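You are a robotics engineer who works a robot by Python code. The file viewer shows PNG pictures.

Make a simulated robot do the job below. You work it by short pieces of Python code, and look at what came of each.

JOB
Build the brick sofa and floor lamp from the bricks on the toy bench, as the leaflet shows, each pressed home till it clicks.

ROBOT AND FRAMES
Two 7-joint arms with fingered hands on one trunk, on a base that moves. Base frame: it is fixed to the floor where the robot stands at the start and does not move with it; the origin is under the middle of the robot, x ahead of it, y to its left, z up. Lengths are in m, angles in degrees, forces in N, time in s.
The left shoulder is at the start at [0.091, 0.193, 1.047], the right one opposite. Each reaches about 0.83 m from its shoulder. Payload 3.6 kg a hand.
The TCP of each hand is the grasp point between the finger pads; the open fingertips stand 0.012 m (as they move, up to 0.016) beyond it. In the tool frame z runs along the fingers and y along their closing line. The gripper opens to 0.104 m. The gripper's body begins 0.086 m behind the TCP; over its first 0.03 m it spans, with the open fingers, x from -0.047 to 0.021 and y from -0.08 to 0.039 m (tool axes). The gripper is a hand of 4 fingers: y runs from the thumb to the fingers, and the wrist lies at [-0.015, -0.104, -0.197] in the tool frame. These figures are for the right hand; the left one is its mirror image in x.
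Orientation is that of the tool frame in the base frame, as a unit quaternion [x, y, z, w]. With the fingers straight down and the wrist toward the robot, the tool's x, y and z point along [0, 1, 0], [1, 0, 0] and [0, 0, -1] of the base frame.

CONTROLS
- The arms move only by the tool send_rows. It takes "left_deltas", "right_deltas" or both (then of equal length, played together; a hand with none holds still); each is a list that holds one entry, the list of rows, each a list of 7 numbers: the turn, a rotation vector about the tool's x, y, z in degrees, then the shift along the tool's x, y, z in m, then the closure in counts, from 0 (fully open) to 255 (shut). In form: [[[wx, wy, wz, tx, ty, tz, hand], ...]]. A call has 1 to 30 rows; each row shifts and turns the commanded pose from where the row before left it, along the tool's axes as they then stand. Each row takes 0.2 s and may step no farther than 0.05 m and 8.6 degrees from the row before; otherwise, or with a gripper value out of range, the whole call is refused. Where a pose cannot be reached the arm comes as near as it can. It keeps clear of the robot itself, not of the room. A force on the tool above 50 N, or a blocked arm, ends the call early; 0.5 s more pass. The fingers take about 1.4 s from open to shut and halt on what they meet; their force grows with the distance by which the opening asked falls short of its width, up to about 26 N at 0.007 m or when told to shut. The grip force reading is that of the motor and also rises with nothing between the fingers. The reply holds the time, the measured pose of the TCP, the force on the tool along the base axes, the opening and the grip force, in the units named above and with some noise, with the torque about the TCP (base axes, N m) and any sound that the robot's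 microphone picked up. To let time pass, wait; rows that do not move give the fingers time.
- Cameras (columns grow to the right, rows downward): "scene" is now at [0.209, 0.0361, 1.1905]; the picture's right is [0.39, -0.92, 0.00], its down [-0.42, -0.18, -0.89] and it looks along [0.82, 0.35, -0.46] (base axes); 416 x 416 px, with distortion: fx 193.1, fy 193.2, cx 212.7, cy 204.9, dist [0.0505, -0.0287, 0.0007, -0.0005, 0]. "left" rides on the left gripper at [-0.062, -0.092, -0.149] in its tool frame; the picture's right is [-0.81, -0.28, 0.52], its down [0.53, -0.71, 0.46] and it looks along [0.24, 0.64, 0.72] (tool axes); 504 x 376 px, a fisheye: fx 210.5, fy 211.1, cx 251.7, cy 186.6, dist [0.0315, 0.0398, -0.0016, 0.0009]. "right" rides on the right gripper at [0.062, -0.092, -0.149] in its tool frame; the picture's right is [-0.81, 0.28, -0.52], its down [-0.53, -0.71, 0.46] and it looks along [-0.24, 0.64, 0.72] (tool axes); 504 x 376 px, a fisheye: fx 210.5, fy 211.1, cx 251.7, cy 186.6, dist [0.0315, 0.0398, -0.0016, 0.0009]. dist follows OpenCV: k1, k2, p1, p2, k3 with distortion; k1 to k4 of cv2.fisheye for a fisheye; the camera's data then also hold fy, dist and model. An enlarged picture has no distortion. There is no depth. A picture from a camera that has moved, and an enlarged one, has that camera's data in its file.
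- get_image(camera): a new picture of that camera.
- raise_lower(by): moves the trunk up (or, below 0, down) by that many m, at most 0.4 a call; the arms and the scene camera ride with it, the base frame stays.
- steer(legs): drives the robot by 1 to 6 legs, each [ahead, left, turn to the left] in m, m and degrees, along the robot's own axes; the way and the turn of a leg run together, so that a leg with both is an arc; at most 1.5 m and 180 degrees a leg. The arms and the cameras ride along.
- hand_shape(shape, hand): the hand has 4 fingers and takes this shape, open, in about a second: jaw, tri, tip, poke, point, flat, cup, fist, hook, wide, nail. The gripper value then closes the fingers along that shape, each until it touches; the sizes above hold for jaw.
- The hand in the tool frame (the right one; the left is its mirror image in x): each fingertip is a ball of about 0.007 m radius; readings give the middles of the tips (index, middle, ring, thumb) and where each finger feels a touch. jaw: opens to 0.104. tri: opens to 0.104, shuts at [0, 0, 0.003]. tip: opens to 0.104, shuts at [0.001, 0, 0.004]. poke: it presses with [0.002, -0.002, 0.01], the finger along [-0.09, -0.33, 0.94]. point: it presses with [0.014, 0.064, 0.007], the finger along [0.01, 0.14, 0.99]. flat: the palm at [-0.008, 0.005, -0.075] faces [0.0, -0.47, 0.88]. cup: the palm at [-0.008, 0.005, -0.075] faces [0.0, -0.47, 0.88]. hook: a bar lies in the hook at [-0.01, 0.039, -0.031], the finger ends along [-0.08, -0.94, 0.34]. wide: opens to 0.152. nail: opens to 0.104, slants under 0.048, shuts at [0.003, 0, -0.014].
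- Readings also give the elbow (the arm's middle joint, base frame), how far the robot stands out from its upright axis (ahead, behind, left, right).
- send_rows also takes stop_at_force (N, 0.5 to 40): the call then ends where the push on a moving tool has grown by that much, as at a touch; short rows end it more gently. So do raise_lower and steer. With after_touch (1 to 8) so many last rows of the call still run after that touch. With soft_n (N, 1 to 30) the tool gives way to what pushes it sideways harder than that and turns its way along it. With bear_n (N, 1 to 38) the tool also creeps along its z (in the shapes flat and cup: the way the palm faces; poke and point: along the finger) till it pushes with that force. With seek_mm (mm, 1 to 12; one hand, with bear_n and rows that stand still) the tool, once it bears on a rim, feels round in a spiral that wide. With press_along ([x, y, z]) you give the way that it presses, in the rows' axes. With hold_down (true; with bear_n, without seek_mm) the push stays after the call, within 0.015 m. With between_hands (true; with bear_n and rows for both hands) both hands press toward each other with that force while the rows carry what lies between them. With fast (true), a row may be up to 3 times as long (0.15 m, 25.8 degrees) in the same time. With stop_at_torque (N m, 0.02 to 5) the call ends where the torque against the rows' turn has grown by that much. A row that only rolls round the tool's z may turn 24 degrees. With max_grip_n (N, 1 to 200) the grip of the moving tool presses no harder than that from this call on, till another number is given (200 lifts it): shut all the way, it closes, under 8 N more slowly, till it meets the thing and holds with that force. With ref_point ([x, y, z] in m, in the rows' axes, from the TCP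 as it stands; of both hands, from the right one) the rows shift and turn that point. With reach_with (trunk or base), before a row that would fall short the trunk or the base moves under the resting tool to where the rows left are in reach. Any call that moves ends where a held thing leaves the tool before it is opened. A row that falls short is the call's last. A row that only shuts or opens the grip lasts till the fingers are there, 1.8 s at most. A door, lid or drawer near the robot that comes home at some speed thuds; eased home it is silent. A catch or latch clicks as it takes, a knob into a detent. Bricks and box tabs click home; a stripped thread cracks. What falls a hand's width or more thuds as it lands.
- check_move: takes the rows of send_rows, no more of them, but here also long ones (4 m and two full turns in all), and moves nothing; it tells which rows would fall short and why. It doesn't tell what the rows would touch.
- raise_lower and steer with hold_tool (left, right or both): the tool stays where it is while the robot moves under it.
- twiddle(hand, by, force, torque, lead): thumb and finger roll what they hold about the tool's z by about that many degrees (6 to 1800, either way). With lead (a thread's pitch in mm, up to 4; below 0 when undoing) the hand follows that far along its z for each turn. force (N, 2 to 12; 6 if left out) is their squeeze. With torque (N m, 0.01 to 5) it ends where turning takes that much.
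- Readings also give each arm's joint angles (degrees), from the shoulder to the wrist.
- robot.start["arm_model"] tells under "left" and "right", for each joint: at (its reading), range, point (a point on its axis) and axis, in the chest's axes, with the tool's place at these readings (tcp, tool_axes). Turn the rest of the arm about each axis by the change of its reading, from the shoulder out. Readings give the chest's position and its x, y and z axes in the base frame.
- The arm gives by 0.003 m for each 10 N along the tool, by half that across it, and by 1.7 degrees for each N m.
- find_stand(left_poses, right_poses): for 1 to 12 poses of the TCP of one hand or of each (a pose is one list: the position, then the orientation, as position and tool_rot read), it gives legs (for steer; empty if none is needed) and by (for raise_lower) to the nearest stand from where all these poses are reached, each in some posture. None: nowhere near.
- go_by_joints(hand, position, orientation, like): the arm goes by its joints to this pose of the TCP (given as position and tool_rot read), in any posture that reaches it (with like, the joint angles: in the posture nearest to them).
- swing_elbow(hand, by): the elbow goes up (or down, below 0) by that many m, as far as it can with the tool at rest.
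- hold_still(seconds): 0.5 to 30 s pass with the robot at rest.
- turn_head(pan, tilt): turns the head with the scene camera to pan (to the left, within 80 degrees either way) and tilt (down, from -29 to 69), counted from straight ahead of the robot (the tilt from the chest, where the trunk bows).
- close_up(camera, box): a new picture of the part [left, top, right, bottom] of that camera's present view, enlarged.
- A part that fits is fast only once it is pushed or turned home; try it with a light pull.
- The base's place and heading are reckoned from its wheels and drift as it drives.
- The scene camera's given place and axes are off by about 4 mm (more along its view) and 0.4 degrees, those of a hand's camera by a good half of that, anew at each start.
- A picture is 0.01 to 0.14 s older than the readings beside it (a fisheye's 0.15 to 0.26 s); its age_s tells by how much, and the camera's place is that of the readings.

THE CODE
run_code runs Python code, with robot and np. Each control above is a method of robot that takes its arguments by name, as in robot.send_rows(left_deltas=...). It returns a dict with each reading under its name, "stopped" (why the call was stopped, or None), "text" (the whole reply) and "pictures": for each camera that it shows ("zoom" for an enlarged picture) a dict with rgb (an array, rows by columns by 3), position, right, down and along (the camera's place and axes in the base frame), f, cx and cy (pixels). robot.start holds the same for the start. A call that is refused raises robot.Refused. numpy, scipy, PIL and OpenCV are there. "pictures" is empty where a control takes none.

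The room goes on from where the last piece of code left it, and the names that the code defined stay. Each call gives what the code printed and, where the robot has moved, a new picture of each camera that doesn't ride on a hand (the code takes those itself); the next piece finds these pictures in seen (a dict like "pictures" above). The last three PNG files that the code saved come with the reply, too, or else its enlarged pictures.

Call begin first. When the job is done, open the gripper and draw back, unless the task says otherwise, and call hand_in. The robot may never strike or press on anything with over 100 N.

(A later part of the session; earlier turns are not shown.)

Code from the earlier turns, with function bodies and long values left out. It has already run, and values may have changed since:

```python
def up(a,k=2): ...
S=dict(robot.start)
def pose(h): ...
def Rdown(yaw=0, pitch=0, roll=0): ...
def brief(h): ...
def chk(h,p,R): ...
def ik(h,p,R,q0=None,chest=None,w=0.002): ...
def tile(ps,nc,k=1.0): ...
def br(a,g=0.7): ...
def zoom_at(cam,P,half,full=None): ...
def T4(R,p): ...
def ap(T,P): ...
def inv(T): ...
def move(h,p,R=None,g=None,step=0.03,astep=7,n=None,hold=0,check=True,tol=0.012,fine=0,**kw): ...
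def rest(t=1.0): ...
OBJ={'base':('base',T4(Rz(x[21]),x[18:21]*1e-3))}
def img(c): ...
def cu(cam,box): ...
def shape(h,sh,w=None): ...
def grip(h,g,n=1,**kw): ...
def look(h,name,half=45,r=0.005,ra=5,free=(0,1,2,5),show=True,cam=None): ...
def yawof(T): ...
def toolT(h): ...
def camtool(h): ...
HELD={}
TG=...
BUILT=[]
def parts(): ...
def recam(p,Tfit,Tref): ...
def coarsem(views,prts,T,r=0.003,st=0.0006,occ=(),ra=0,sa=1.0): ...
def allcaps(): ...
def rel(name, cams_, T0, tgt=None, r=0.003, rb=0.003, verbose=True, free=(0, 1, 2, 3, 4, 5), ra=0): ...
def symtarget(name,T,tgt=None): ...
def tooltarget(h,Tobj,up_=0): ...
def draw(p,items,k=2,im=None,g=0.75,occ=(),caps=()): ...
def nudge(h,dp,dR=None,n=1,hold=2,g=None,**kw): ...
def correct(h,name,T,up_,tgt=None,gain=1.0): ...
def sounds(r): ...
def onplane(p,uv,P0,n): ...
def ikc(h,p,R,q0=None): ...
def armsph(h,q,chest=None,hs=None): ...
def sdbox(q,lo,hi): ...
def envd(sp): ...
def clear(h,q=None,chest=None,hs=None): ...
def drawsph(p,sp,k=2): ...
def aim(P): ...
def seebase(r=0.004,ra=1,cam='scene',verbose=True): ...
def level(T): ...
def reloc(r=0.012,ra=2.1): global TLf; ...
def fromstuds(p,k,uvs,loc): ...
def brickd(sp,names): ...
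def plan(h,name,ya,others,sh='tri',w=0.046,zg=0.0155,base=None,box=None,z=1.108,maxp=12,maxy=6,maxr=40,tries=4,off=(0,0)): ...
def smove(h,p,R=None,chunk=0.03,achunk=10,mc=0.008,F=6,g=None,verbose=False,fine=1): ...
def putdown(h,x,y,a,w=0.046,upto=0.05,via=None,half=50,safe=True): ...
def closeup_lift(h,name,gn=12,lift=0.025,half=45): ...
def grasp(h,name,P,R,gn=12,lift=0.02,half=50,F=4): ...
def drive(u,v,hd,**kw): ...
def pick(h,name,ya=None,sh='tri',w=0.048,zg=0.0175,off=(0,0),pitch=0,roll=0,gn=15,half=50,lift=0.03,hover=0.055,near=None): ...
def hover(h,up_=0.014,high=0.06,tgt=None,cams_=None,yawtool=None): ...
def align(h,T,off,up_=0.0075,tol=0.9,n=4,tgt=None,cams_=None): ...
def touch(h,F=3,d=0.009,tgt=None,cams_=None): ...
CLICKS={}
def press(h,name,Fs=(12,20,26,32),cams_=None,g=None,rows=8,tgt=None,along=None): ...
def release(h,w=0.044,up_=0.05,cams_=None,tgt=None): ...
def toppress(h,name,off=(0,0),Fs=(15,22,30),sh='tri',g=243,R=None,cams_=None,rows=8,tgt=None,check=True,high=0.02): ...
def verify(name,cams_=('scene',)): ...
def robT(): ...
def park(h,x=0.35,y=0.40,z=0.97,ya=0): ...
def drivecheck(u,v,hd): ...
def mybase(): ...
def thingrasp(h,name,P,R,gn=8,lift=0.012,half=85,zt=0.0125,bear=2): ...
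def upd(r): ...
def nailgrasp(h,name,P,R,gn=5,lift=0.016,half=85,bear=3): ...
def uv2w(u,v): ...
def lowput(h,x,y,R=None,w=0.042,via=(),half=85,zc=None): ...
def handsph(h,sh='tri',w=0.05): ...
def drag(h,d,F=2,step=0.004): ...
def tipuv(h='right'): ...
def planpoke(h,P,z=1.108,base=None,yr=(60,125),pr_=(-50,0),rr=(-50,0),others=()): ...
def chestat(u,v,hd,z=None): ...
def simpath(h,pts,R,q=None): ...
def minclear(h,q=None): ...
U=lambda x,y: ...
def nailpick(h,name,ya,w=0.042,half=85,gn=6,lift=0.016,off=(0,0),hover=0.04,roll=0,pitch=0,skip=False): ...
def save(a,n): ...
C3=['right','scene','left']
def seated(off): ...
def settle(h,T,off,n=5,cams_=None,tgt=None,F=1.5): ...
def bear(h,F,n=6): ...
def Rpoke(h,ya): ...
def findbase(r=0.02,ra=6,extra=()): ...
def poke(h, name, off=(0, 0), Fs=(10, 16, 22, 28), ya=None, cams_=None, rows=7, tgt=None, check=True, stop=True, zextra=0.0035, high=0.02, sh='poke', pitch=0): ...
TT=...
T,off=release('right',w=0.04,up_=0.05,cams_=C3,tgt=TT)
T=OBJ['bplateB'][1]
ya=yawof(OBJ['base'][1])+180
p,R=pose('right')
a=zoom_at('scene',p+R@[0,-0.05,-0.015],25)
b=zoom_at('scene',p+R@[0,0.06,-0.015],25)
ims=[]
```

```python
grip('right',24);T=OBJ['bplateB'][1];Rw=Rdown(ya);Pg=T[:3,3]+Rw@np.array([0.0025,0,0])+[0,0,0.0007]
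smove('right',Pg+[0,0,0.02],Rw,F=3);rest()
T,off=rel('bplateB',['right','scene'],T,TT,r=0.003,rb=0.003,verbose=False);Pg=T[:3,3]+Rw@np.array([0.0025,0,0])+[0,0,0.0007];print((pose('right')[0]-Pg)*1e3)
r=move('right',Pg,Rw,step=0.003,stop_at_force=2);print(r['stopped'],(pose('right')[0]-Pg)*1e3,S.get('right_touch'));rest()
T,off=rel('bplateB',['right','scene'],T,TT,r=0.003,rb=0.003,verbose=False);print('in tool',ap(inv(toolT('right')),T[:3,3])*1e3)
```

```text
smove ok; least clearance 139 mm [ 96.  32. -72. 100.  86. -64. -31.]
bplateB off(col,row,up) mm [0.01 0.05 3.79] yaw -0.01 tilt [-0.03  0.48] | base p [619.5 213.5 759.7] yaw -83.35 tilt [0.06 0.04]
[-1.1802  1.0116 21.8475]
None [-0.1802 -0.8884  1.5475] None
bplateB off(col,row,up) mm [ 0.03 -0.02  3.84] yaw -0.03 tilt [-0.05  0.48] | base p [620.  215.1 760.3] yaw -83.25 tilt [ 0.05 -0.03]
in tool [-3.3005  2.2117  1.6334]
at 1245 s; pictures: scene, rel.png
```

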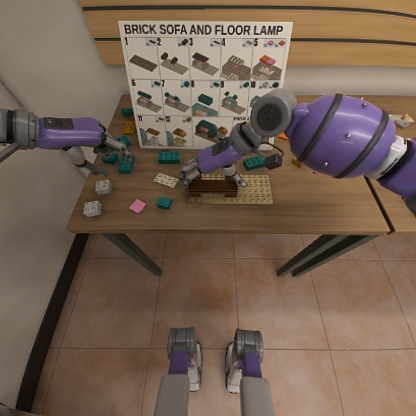

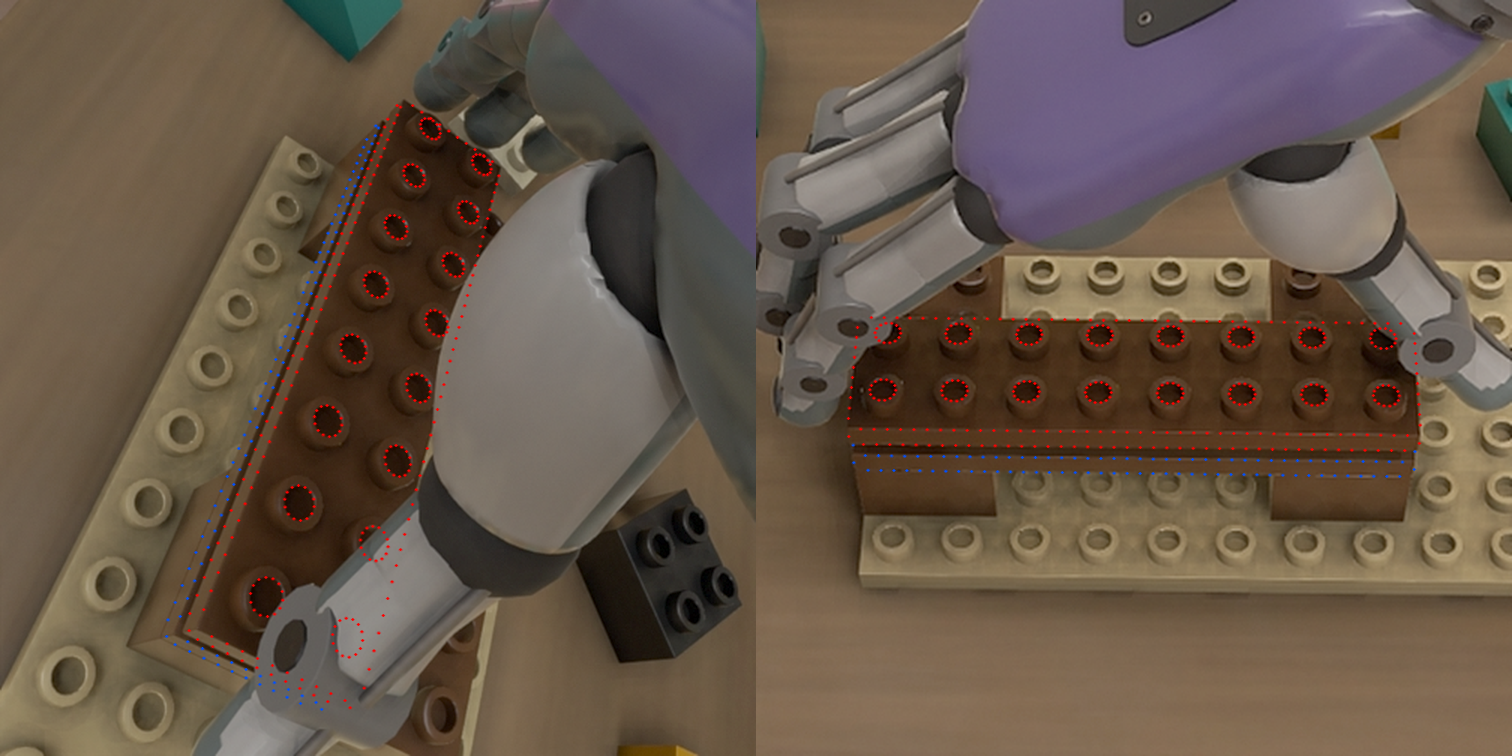

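```python
nudge('right',Rw@np.array([-0.0006,0.0018,0.0012]),stop_at_force=2);rest(0.6)
HELD['right']=('bplateB',inv(toolT('right'))@T)
r=grip('right',62,n=2,max_grip_n=10);rest(0.6);print(S['right_grip_width'],S['right_grasp_force'],S.get('right_touch'),S['right_fingertips'],S['right_mean force'])
r=nudge('right',[0,0,0.008],n=4);rest(0.8);print(sounds(r),S['right_grip_width'],S.get('right_touch'))
T,off=rel('bplateB',['right','scene'],toolT('right')@HELD['right'][1],TT,r=0.004,rb=0.004,verbose=False);HELD['right']=('bplateB',inv(toolT('right'))@T);print(HELD['right'][1][:3,3]*1e3)
```

```text
0.1218 10.0 [[0.006, 0.0626, -0.0058], [-0.0109, 0.0626, -0.0001], None, [-0.0004, -0.0637, -0.006]] [[0.0057, 0.0684, -0.0025], [-0.0106, 0.0679, -0.0009], [-0.0268, 0.0604, -0.0005], [-0.0006, -0.0695, -0.0041]] [-0.08, 0.12, 2.66]
['stops so far: 3'] 0.1207 [[0.0072, 0.063, -0.004], [-0.0099, 0.063, -0.001], None, [-0.0003, -0.0632, -0.0055]]
bplateB off(col,row,up) mm [ 0.43  0.41 10.34] yaw 1.25 tilt [-0.58 -5.16] | base p [617.5 212.6 759.8] yaw -83.85 tilt [0.09 0.05]
[-0.7826 -0.5561  0.7112]
at 1251 s; pictures: scene, rel.png
```

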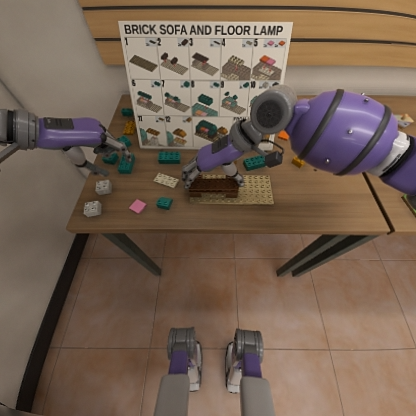

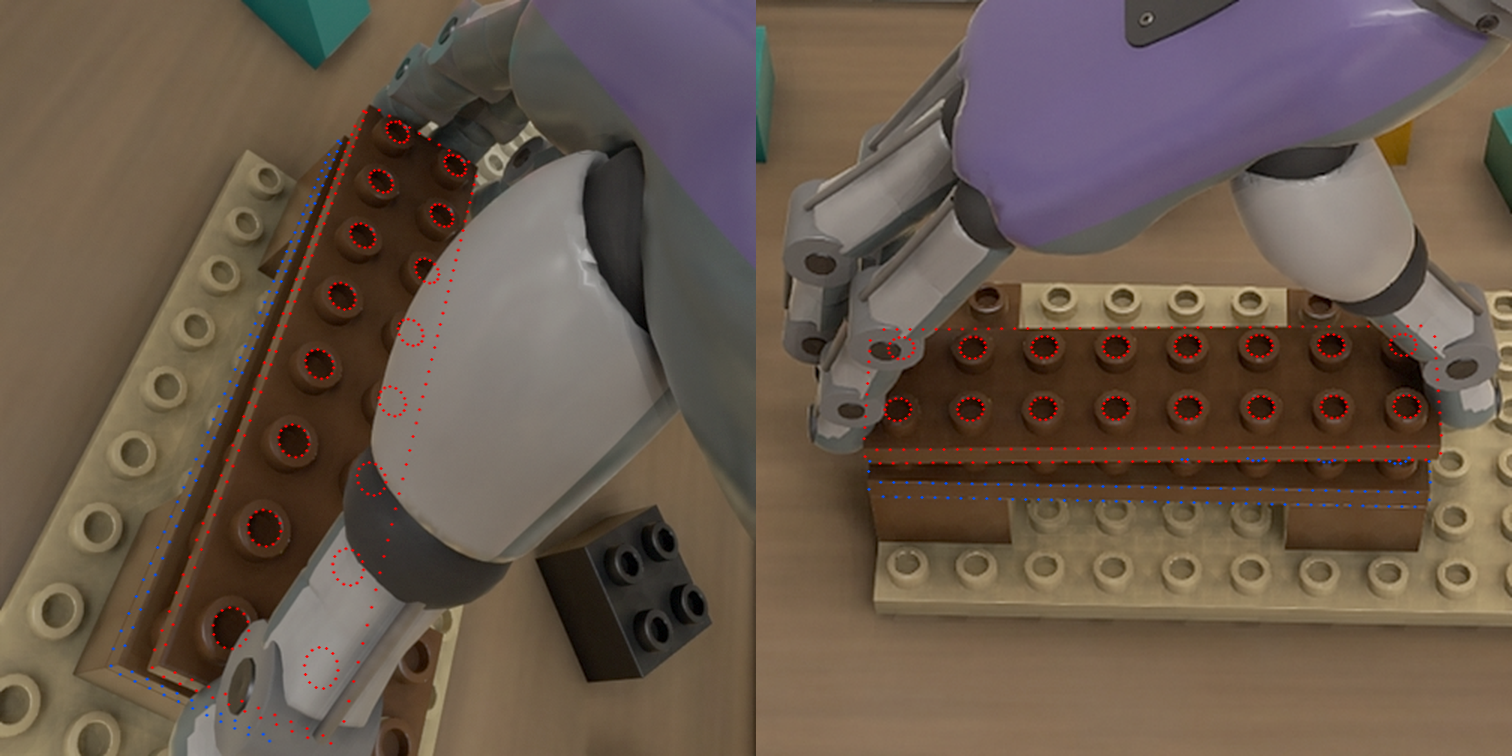

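```python
C2=['right','scene']
TB=T4(np.eye(3),[0,0.0012,0])@TG['bplateB']
p,R=tooltarget('right',symtarget('bplateB',T,TB),0.019);p0=pose('right')[0]
move('right',[p[0],p[1],p[2]],R,step=0.004,astep=1.5,stop_at_force=3);rest()
T,off=rel('bplateB',C2,toolT('right')@HELD['right'][1],TB,r=0.004,rb=0.004,verbose=False)
T,off=align('right',T,off,up_=0.0095,cams_=C2,tgt=TB,tol=0.8)
```

```text
bplateB off(col,row,up) mm [-0.93 -0.   19.16] yaw -0.95 tilt [0.2  1.14] | base p [619.4 212.1 760.1] yaw -83.72 tilt [0.08 0.02]
  asked [ 0.02 -0.96 -9.69] got [ -2.   -2.5 -10.5] rot asked [-0.07 -1.15  0.95] got [ 0.19 -0.8   0.79]
bplateB off(col,row,up) mm [ 0.34 -0.6   9.37] yaw 0.24 tilt [-0.03  0.51] | base p [618.4 212.5 760.2] yaw -83.80 tilt [ 0.06 -0.  ]
at 1255 s; pictures: scene, rel.png
```

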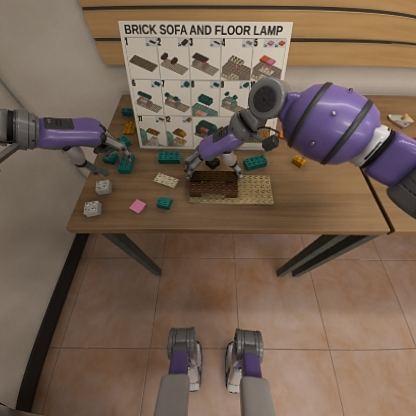

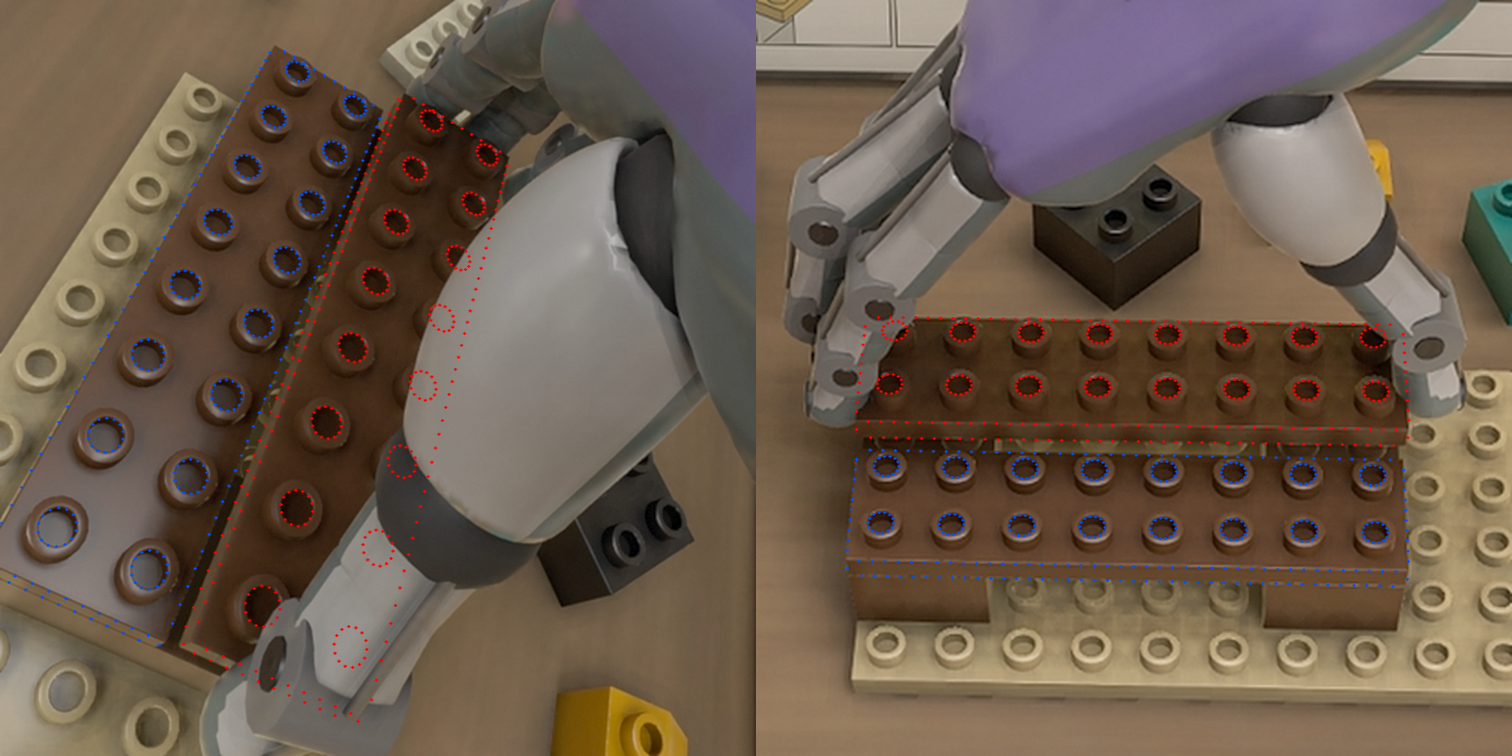

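```python
T,off=touch('right',F=2,d=0.010,cams_=C2)
if off[2]<5: T,off=settle('right',T,off,n=3,cams_=C2)
```

```text
touch True [0.13, -0.21, 1.01] None
bplateB off(col,row,up) mm [-1.39  0.67  4.2 ] yaw 0.26 tilt [-0.09 -0.09] | base p [618.6 212.2 759.3] yaw -83.81 tilt [ 0.05 -0.01]
  slide [-0.41 -1.16  0.  ] turn -0.3 [-0.34, 0.32, 0.98] None
bplateB off(col,row,up) mm [ 0.03 -0.02  3.79] yaw -0.01 tilt [0.07 0.13] | base p [618.3 212.5 760.4] yaw -83.69 tilt [0.13 0.01]
at 1260 s; pictures: scene, rel.png
```

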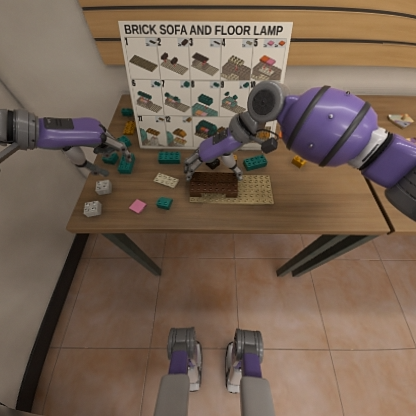

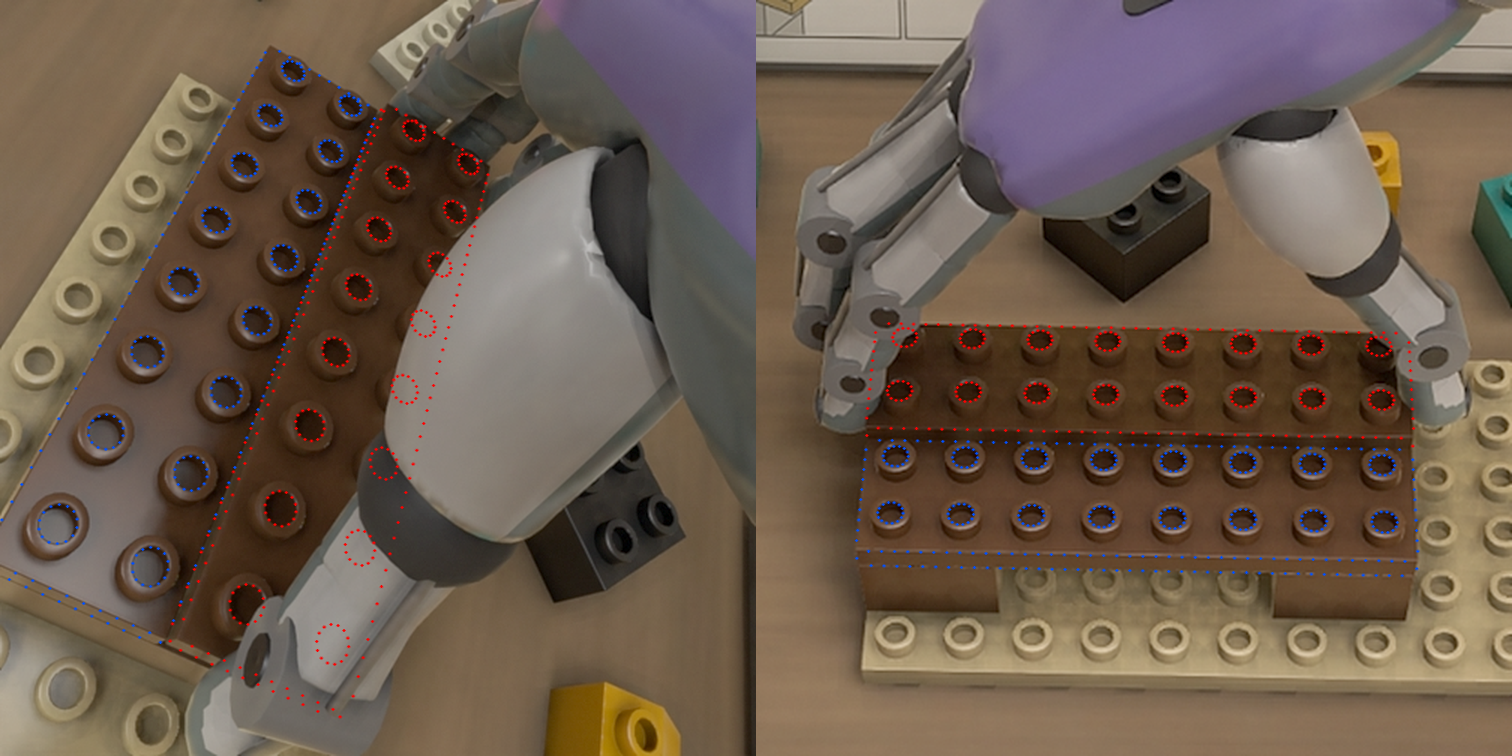

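```python
import inspect
bear('right',6,6);bear('right',1,6);rest(0.5)
T,off=release('right',w=0.14,cams_=C2)
```

```text
bear 6 dz -2.6 [-0.52, -0.68, 4.72] None None 0.1218
bear 1 dz -0.8 [-0.59, -0.35, 2.32] None None 0.1217
None None
bplateB off(col,row,up) mm [-0.01  0.04  3.41] yaw 0.00 tilt [ 0.07 -0.04] | base p [618.9 212.8 760. ] yaw -83.74 tilt [-0.08 -0.01]
at 1268 s; pictures: scene, rel.png
```

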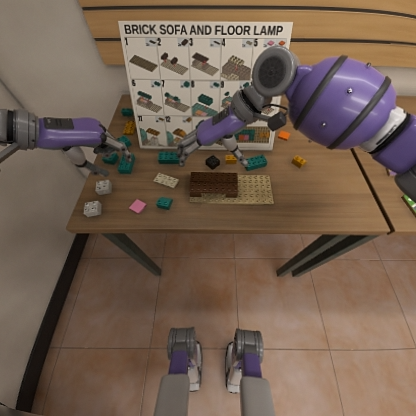

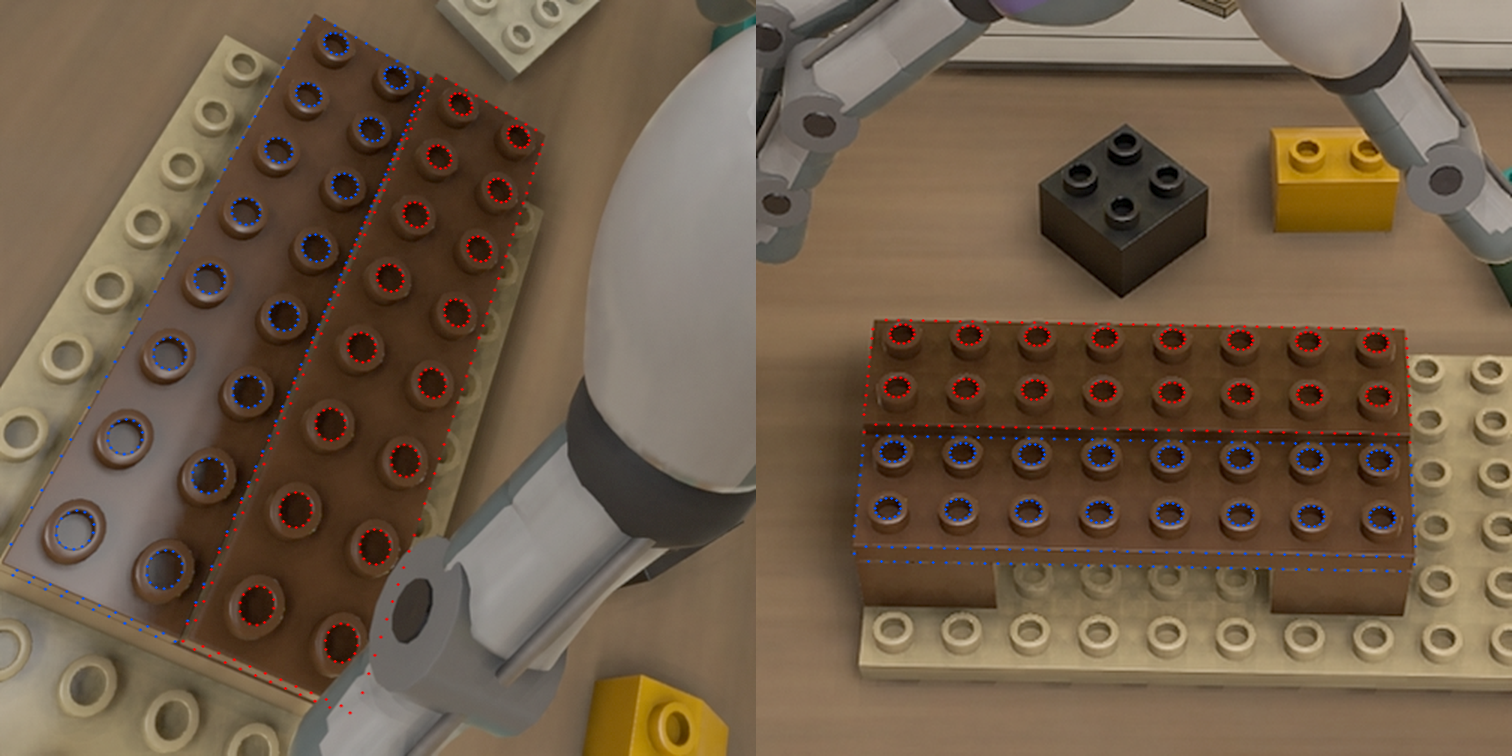

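```python
p0=pose('right')[0]
move('right',[p0[0],p0[1],0.865],step=0.008)
shape('right','tip');grip('right',255,max_grip_n=200)
print(brief() if callable(brief) else '')
out=poke('right','bplateB',sh='tip',ya=7,cams_=C2,Fs=(10,16,22,28))
print(CLICKS)
```

```text
Traceback (most recent call last):
  File "code132", line 4, in <module>
    print(brief() if callable(brief) else '')
          ~~~~~^^
TypeError: brief() missing 1 required positional argument: 'h'
at 1275 s; pictures: scene
```

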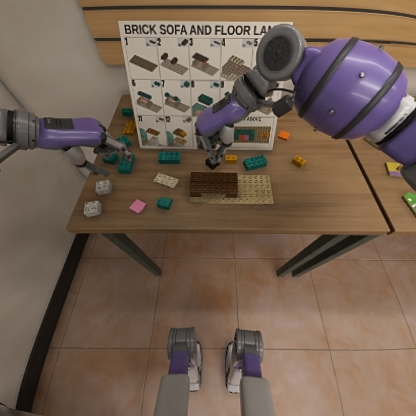

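```python
out=poke('right','bplateB',sh='tip',ya=7,cams_=C2,Fs=(10,16,22,28))
print(CLICKS)
```

```text
smove ok; least clearance 136 mm [100.  22. -74. 114.  36. -99.  78.]
  finger off [-0.5 -1.1  0. ]
  finger off [0.8 0.4 0. ]
touch True [-0.2 -1.5 -4.2] None
bear 10 dz -0.6 [-0.2, -0.54, 7.76] None None 0.0003
     [None, None, None, [-0.0042, 0.0001, 0.0021]]
bear 16 dz -0.5 [-1.15, -1.06, 15.17] None None 0.0003
     [None, None, None, [-0.0054, -0.0015, 0.0033]]
bear 22 dz -3.1 [-2.1, -1.19, 19.71] click None 0.0003
     [None, None, None, [-0.0047, -0.0007, 0.0058]]
bear 4 dz -0.2 [0.64, 0.14, 6.87] None None 0.0003
  base moved [-1.5 -2.2 -0.2] turned 0.4
bplateB off(col,row,up) mm [ 0.04  0.11 -0.1 ] yaw 0.03 tilt [ 0.07 -0.12] | base p [617.2 209.1 759.8] yaw -83.38 tilt [ 0.02 -0.01]
{'brownB': [('click', 22)], 'bplateA': [('click', 12)], 'bplateB': [('click', 22)]}
at 1321 s; pictures: scene, base.png, rel.png
```

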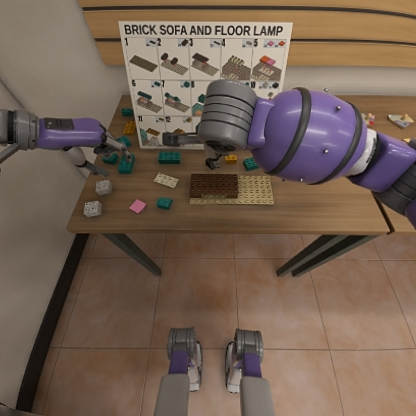

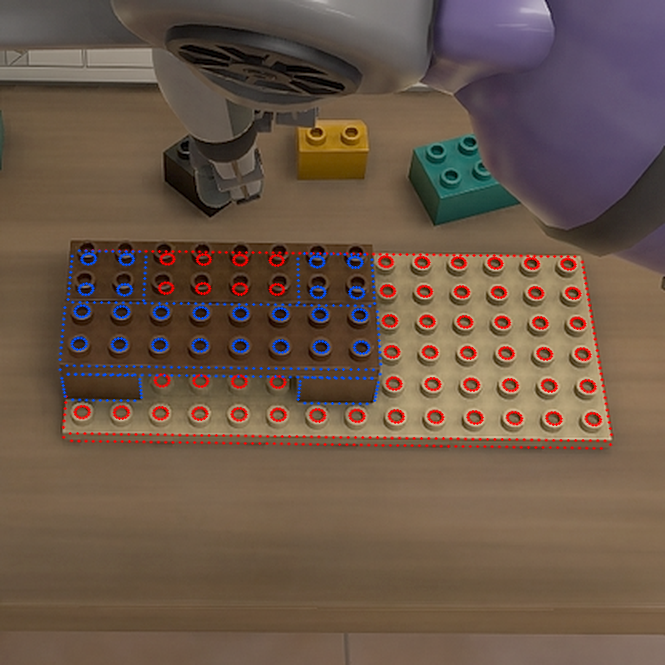

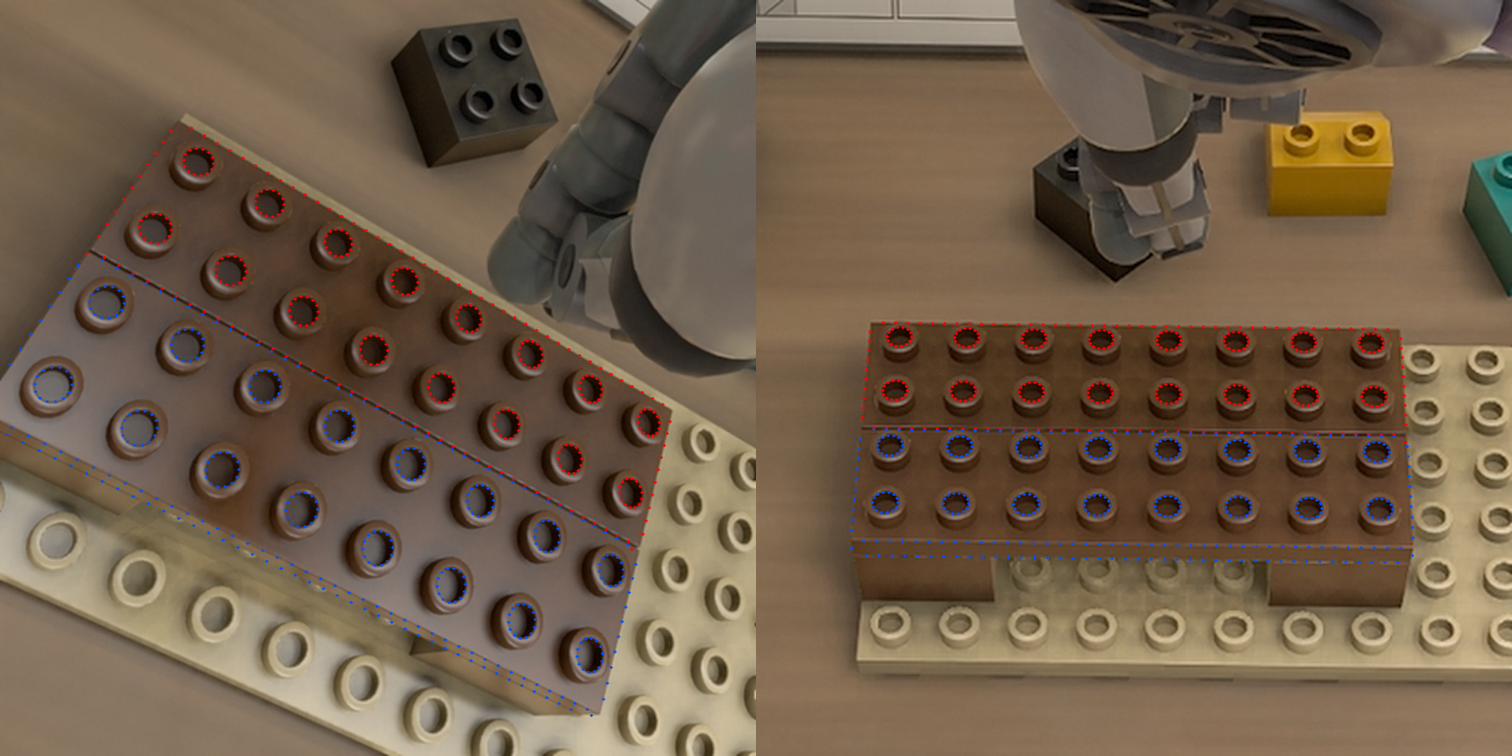

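```python
BUILT.append('bplateB')
print(TG['bplateA'].round(4));print(TG['cream'].round(4))
out=poke('right','bplateA',off=(0.048,0),sh='tip',ya=7,cams_=C2,Fs=(10,18,24),zextra=0.0,check=False,stop=False)
out=poke('right','bplateA',off=(-0.048,0),sh='tip',ya=7,cams_=C2,Fs=(10,18,24),zextra=0.0,check=False,stop=False)
findbase(0.016,3)
print(CLICKS)
verify('bplateA',C2)
```

```text
[[ 1.      0.      0.     -0.048 ]
 [ 0.      1.      0.     -0.016 ]
 [ 0.      0.      1.      0.0255]
 [ 0.      0.      0.      1.    ]]
[[ 1.      0.      0.     -0.048 ]
 [ 0.      1.      0.     -0.016 ]
 [ 0.      0.      1.      0.0319]
 [ 0.      0.      0.      1.    ]]
smove ok; least clearance 143 mm [ 95.  32. -74. 126.  33. -99.  80.]
  finger off [-1.   2.2  0. ]
  finger off [-2.8  0.7  0. ]
  finger off [-0.   0.3  0. ]
touch True [-2.9  1.3  0.4] None
bear 10 dz -0.2 [-1.3, -1.2, 9.53] None None 0.0003
     [None, None, None, [-0.0036, -0.0025, 0.007]]
bear 18 dz -0.2 [-2.74, -2.21, 16.87] None None 0.0003
     [None, None, None, [-0.0054, -0.0027, 0.0084]]
bear 24 dz 0.3 [-3.52, -2.36, 23.32] None None 0.0003
     [None, None, None, [-0.0048, -0.0025, 0.0095]]
bear 4 dz 0.1 [0.06, -1.08, 7.0] None None 0.0003
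smove ok; least clearance 159 mm [  97.   13.  -77.  114.   31. -105.   83.]
  finger off [0.5 0.1 0. ]
touch True [-1.6 -0.9  0.6] None
bear 10 dz -0.4 [-0.97, -1.48, 9.4] None None 0.0003
     [None, None, None, [-0.0035, -0.0042, 0.0071]]
bear 18 dz 0.7 [-2.43, -1.84, 17.04] None None 0.0003
     [None, None, None, [-0.0041, -0.0036, 0.0085]]
bear 24 dz -0.1 [-3.68, -2.41, 23.15] None None 0.0003
     [None, None, None, [-0.0043, -0.0035, 0.0092]]
bear 4 dz 0.1 [-0.72, -1.01, 7.01] None None 0.0003
  base moved [0.2 1.8 0. ] turned -0.0
{'brownB': [('click', 22)], 'bplateA': [('click', 12)], 'bplateB': [('click', 22)]}
bplateA off(col,row,up) mm [-0.01 -0.01  0.01] yaw -0.00 tilt [0.05 0.27] | base p [618.  210.3 760.4] yaw -83.40 tilt [-0.17 -0.01]
at 1387 s; pictures: scene, base.png, rel.png
```

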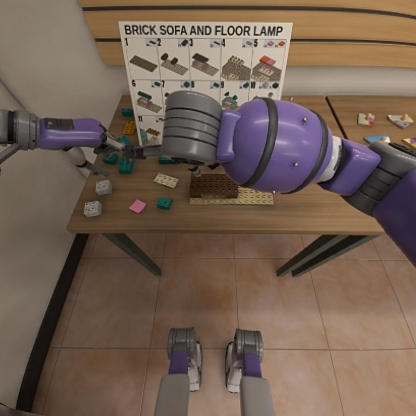

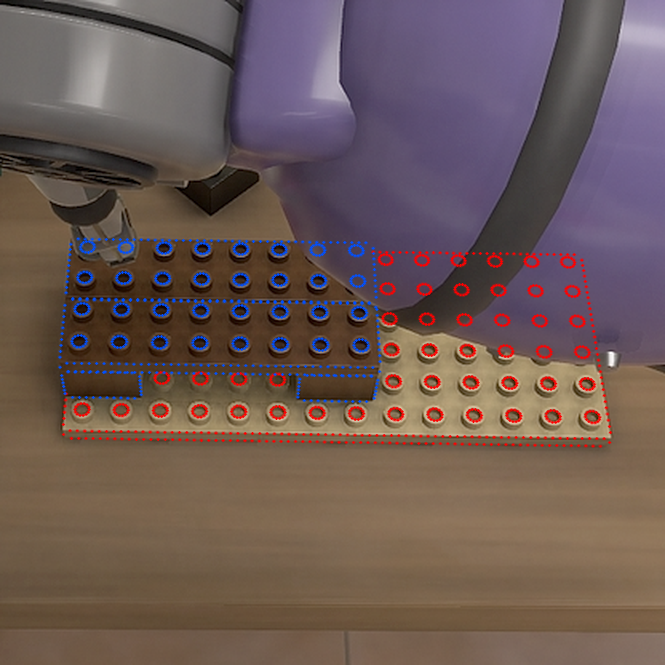

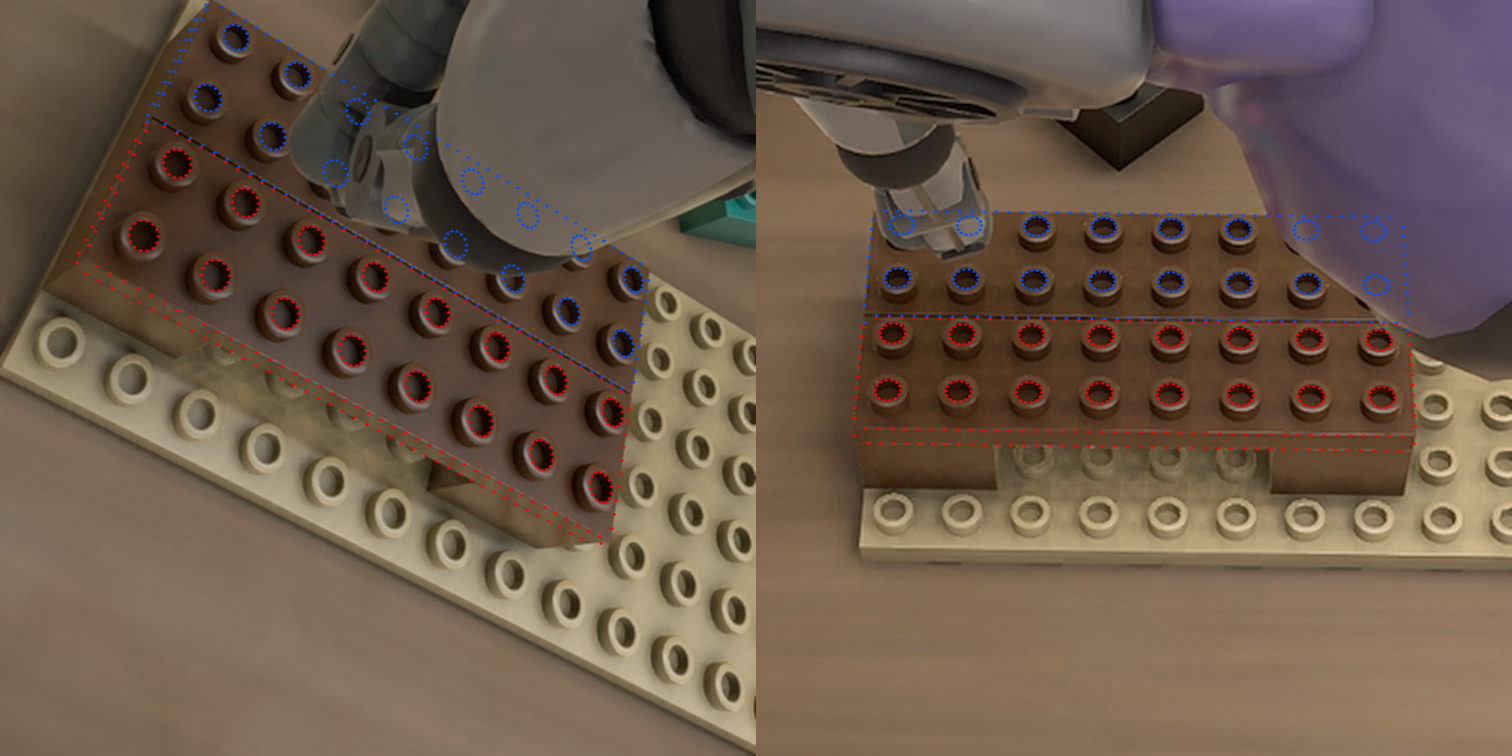

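```python
park('right')
rest(0.5)
full=img('scene')
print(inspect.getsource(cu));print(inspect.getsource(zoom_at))
for k,v in TG.items(): print(k,OBJ[k][0],(v[:3,3]*1e3).round(1),round(yawof(v)))
a=cu('scene',[115,15,215,115]);b=cu('scene',[200,15,300,115]);
save(tile([a['rgb'],b['rgb']],2),'l1.png')
a=cu('scene',[120,70,210,160]);b=cu('scene',[200,70,290,160]);
save(tile([a['rgb'],b['rgb']],2),'l2.png')
```

```text
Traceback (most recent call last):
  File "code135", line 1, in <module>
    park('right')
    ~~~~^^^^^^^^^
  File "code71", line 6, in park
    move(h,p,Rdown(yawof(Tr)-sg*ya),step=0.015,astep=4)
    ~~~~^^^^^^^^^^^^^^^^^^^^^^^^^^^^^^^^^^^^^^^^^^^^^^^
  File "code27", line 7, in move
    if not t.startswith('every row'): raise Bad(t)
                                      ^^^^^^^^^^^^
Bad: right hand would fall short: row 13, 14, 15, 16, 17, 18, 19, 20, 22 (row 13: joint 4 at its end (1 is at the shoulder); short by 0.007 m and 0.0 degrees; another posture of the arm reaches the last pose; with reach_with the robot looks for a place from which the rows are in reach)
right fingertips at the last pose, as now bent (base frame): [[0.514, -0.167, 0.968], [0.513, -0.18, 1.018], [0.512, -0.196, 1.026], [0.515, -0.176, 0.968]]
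at 1391 s; pictures: scene
```

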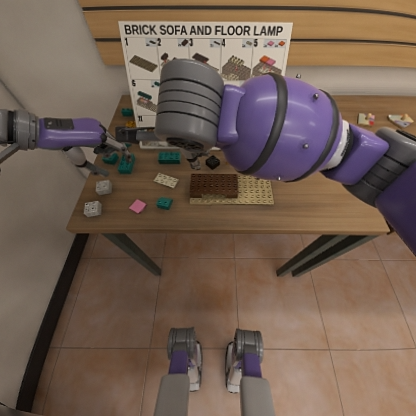

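```python
print(pose('right')[0], S['chest position'], S['right_joint angles'])
smove('right',[0.62,-0.03,0.88],Rdown(40,-10),chunk=0.08,achunk=20,fine=0)
rest(0.5)
full=img('scene')
for k,v in TG.items(): print(k,OBJ[k][0],(v[:3,3]*1e3).round(1),round(yawof(v)))
a=cu('scene',[115,15,215,115]);b=cu('scene',[200,15,300,115]);
save(tile([a['rgb'],b['rgb']],2),'l1.png')
a=cu('scene',[120,70,210,160]);b=cu('scene',[200,70,290,160]);
save(tile([a['rgb'],b['rgb']],2),'l2.png')
```

```text
[0.5896 0.3025 0.8797] [0.1884, 0.2007, 1.1192] [98.6, 13.2, -73.2, 114.9, 34.4, -107.2, 81.9]
smove ok; least clearance 174 mm [ 83.  89. -62. 124.  81. -34.   3.]
brownA b24 [-96.    0.    6.3] 90
brownB b24 [0.  0.  6.3] 90
bplateA p28 [-48.  -16.   25.5] 0
bplateB p28 [-48.   16.   25.5] 0
cream p24 [-48.  -16.   31.9] 0
orange tile [-64.  -16.   38.3] 0
pink tile [-32.  -16.   38.3] 0
tealA b24 [-80.   16.   31.9] 0
tealC b24 [-16.   16.   31.9] 0
teal2A b22 [-96.  -16.   31.9] 0
teal2B b22 [  0.  -16.   31.9] 0
tealB b24 [-48.   16.   51.1] 0
tslopeA slope [-96.   16.   51.1] 180
tslopeB slope [ 0.  16.  51.1] 0
black b22 [80.   0.   6.3] 0
whiteA b22 [80.   0.  25.5] 0
whiteB b22 [80.   0.  44.7] 0
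yplate p24 [80.   0.  63.9] 0
yslopeA slope [64.   0.  70.3] 180
yslopeB slope [96.   0.  70.3] 0
at 1415 s; pictures: scene, l1.png, l2.png
```

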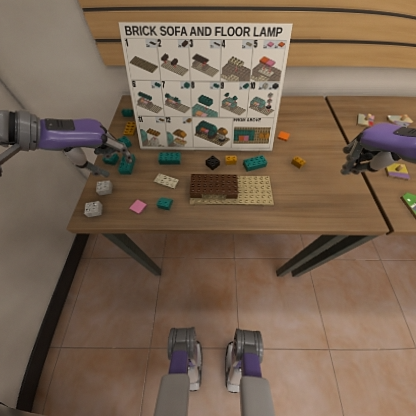

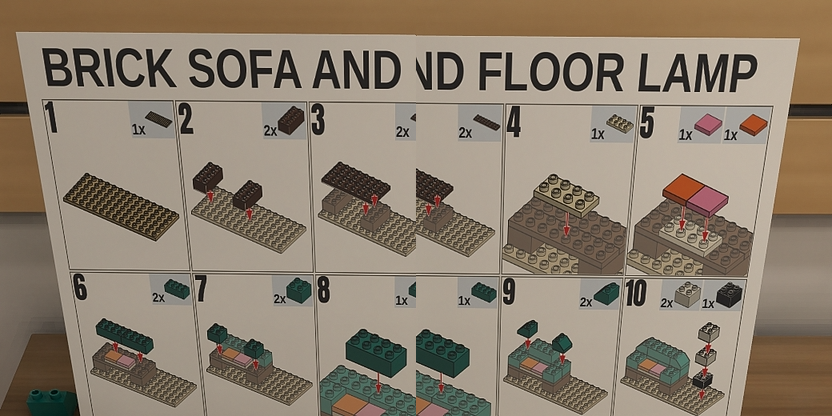

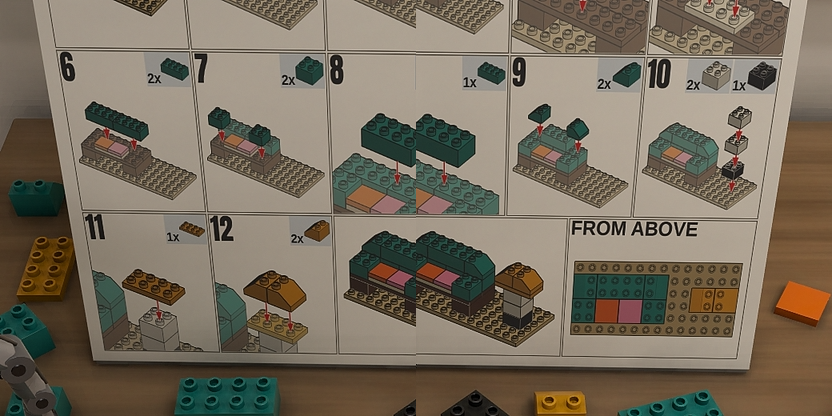

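```python
look('left','cream',40,cam='scene')
T=OBJ['cream'][1]
for h in('left','right'):
    for pit in (0,-10):
        q,e1,e2=ik(h,ap(T,[0,0,0.012]),Rdown(-15,pit));print(h,pit,np.round(q),round(e1,4),round(e2,2),minclear(h,q))
        q,e1,e2=ik(h,ap(OBJ['base'][1]@TG['cream'],[0,0,0.012]),Rdown(6.6,pit));print('   tgt',np.round(q),round(e1,4),round(e2,2),minclear(h,q))
print(pose('left')[0],S['left_joint angles'])
```

```text
coarse 0.85 0.0 [-0.8  0.8 -0. ]
  cream n [252] med 0.10 inl 0.98 dx [ 0.52 -0.51  0.01  0.01]
cream p [623.2 398.1 760. ] yaw -104.54 tilt [0. 0.]
left 0 [ 74.  52. -57. 115.  40. -64.  37.] 0.0 0.01 (0.0789, 'wedge', 34)
   tgt [  79.   24.  -66.  120.   19. -101.   71.] 0.0 0.01 (0.1023, 'table', 4)
left -10 [ 56.  50. -42. 119.  29. -58.  34.] 0.0 0.01 (0.0839, 'wedge', 36)
   tgt [  44.    3.  -38.  124.  161.   94. -147.] 0.0 0.02 (0.1078, 'table', 7)
right 0 [  93.  -11.  -82.   74.   22. -100.   98.] 0.0 0.01 (0.0845, 'wedge', 32)
   tgt [  85.   22.  -74.  117.   22. -100.   77.] 0.0 0.01 (0.1203, 'table', 4)
right -10 [  89.  -12.  -84.   75.    8. -103.   98.] 0.0 0.01 (0.0873, 'table', 13)
   tgt [  77.   21.  -72.  121.    5. -100.   74.] 0.0 0.01 (0.0924, 'table', 4)
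[0.5715 0.4794 0.8712] [87.4, 80.4, -66.0, 111.2, 118.5, -41.2, -49.8]
at 1417 s; pictures: look.png
```

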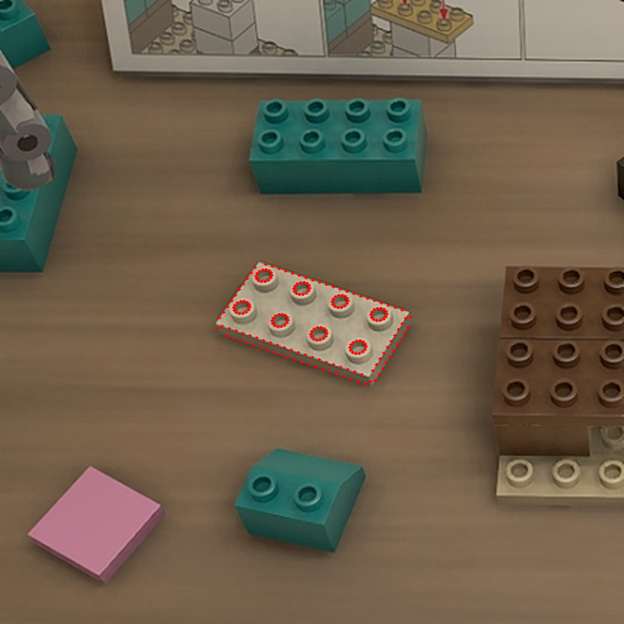

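```python
smove('right',[0.60,0.04,0.87],Rdown(65,-15),chunk=0.06,achunk=16,fine=0)
v=nailpick('left','cream',-15,w=0.042,half=60)
```

```text
smove ok; least clearance 179 mm [ 81.  80. -60. 119. 107. -37. -36.]
smove ok; least clearance 119 mm [ 96.  57. -72. 120.  51. -66.  44.]
smove ok; least clearance 96 mm [ 90.  56. -73. 118.  43. -61.  46.]
coarse 0.71 0.0 [ 0.8  1.6 -0. ]
  cream n [202] med 0.20 inl 0.99 dx [ 0.11 -0.7   0.54 -0.09]
cream p [623.8 397.  760.5] yaw -104.63 tilt [0. 0.]
smove ok; least clearance 75 mm [ 86.  54. -74. 114.  40. -58.  46.]
coarse 0.62 -0.0 [-1.6 -1.6 -0. ]
  cream n [174] med 0.21 inl 0.96 dx [ 0.36  0.19  0.14 -0.02]
cream p [622.8 398.6 760.1] yaw -104.65 tilt [0. 0.]
  err [-0.7  1.2 -8.1]
coarse 0.63 -0.0 [ 0.8  0.  -0. ]
  cream n [184] med 0.19 inl 0.95 dx [-0.44  0.65 -0.61  0.15]
cream p [623.3 398.1 759.5] yaw -104.49 tilt [0. 0.]
  err [ 0.  -0.9 -9.5]
touch True [[-0.0048, 0.0236, -0.0059], None, None, None]
[-0.49, 0.0, 2.87] [[-0.0053, 0.0247, -0.0058], None, None, None]
width 0.026 force 5.7 [[-0.0009, 0.0156, -0.01], None, None, [-0.001, -0.017, -0.0096]] ['stops so far: 3']
lifted: width 0.0258 5.6 [[0.0, 0.0153, -0.0099], None, None, [-0.0017, -0.016, -0.0094]] ['stops so far: 3']
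coarse 0.56 -2.5 [ 1.6  0.  -0.8]
  cream n [165] med 0.20 inl 0.94 dx [-1.45  0.93 -0.83  0.66  4.16  2.17]
cream p [623.8 397.6 773. ] yaw -104.80 tilt [-1.71 -3.9 ] in tool [-1.7  0.7 -3.9]
at 1463 s; pictures: scene, look.png
```

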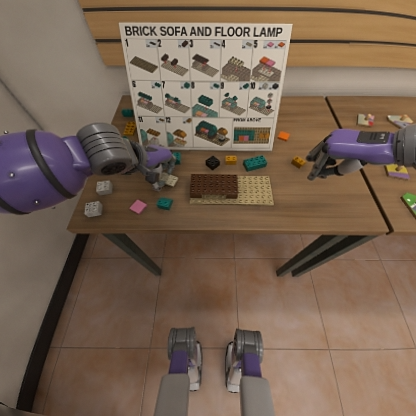

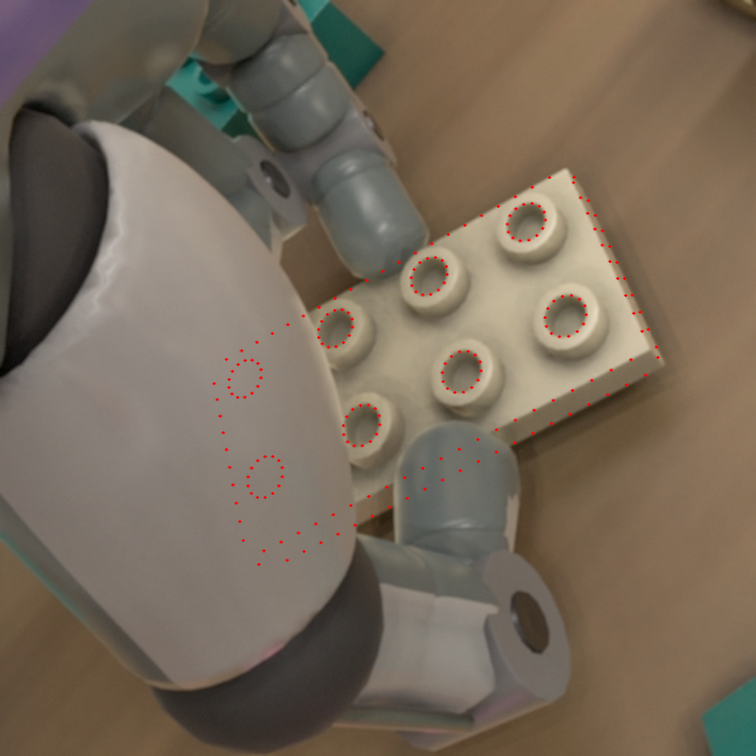

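```python
CL=['left','right','scene']
T,off=hover('left',up_=0.014,high=0.04,cams_=CL)
print(pose('left')[0],S['left_grip_width'],S.get('left_touch'))
```

```text
smove ok; least clearance 120 mm [ 90.  30. -74. 122.  31. -97.  82.]
smove ok; least clearance 130 mm [ 87.  30. -75. 121.  27. -94.  83.]
  left n [274, 1167] med 0.22 inl 0.96 dx [ 0.13  0.04 -0.83 -0.12  0.    0.05]
  right n [500, 1447] med 0.28 inl 0.95 dx [ 0.9  -0.39  0.75 -0.14 -0.02  0.04]
  scene n [464, 1111] med 0.19 inl 0.94 dx [ 0.19  0.11 -1.04 -0.12  0.07  0.09]
  cream n [140, 217, 90] med 0.29 inl 0.94 dx [-0.96 -0.35  0.4  -0.23  3.62  2.96]
cream off(col,row,up) mm [ 0.16 -3.7  15.37] yaw 0.25 tilt [3.55 0.41] | base p [618.1 211.2 759.6] yaw -83.35 tilt [-0.05  0.  ]
[0.5938 0.2569 0.8024] 0.0258 [[0.0, 0.0153, -0.0091], None, None, [0.0002, -0.0171, -0.0092]]
at 1484 s; pictures: scene, rel.png
```

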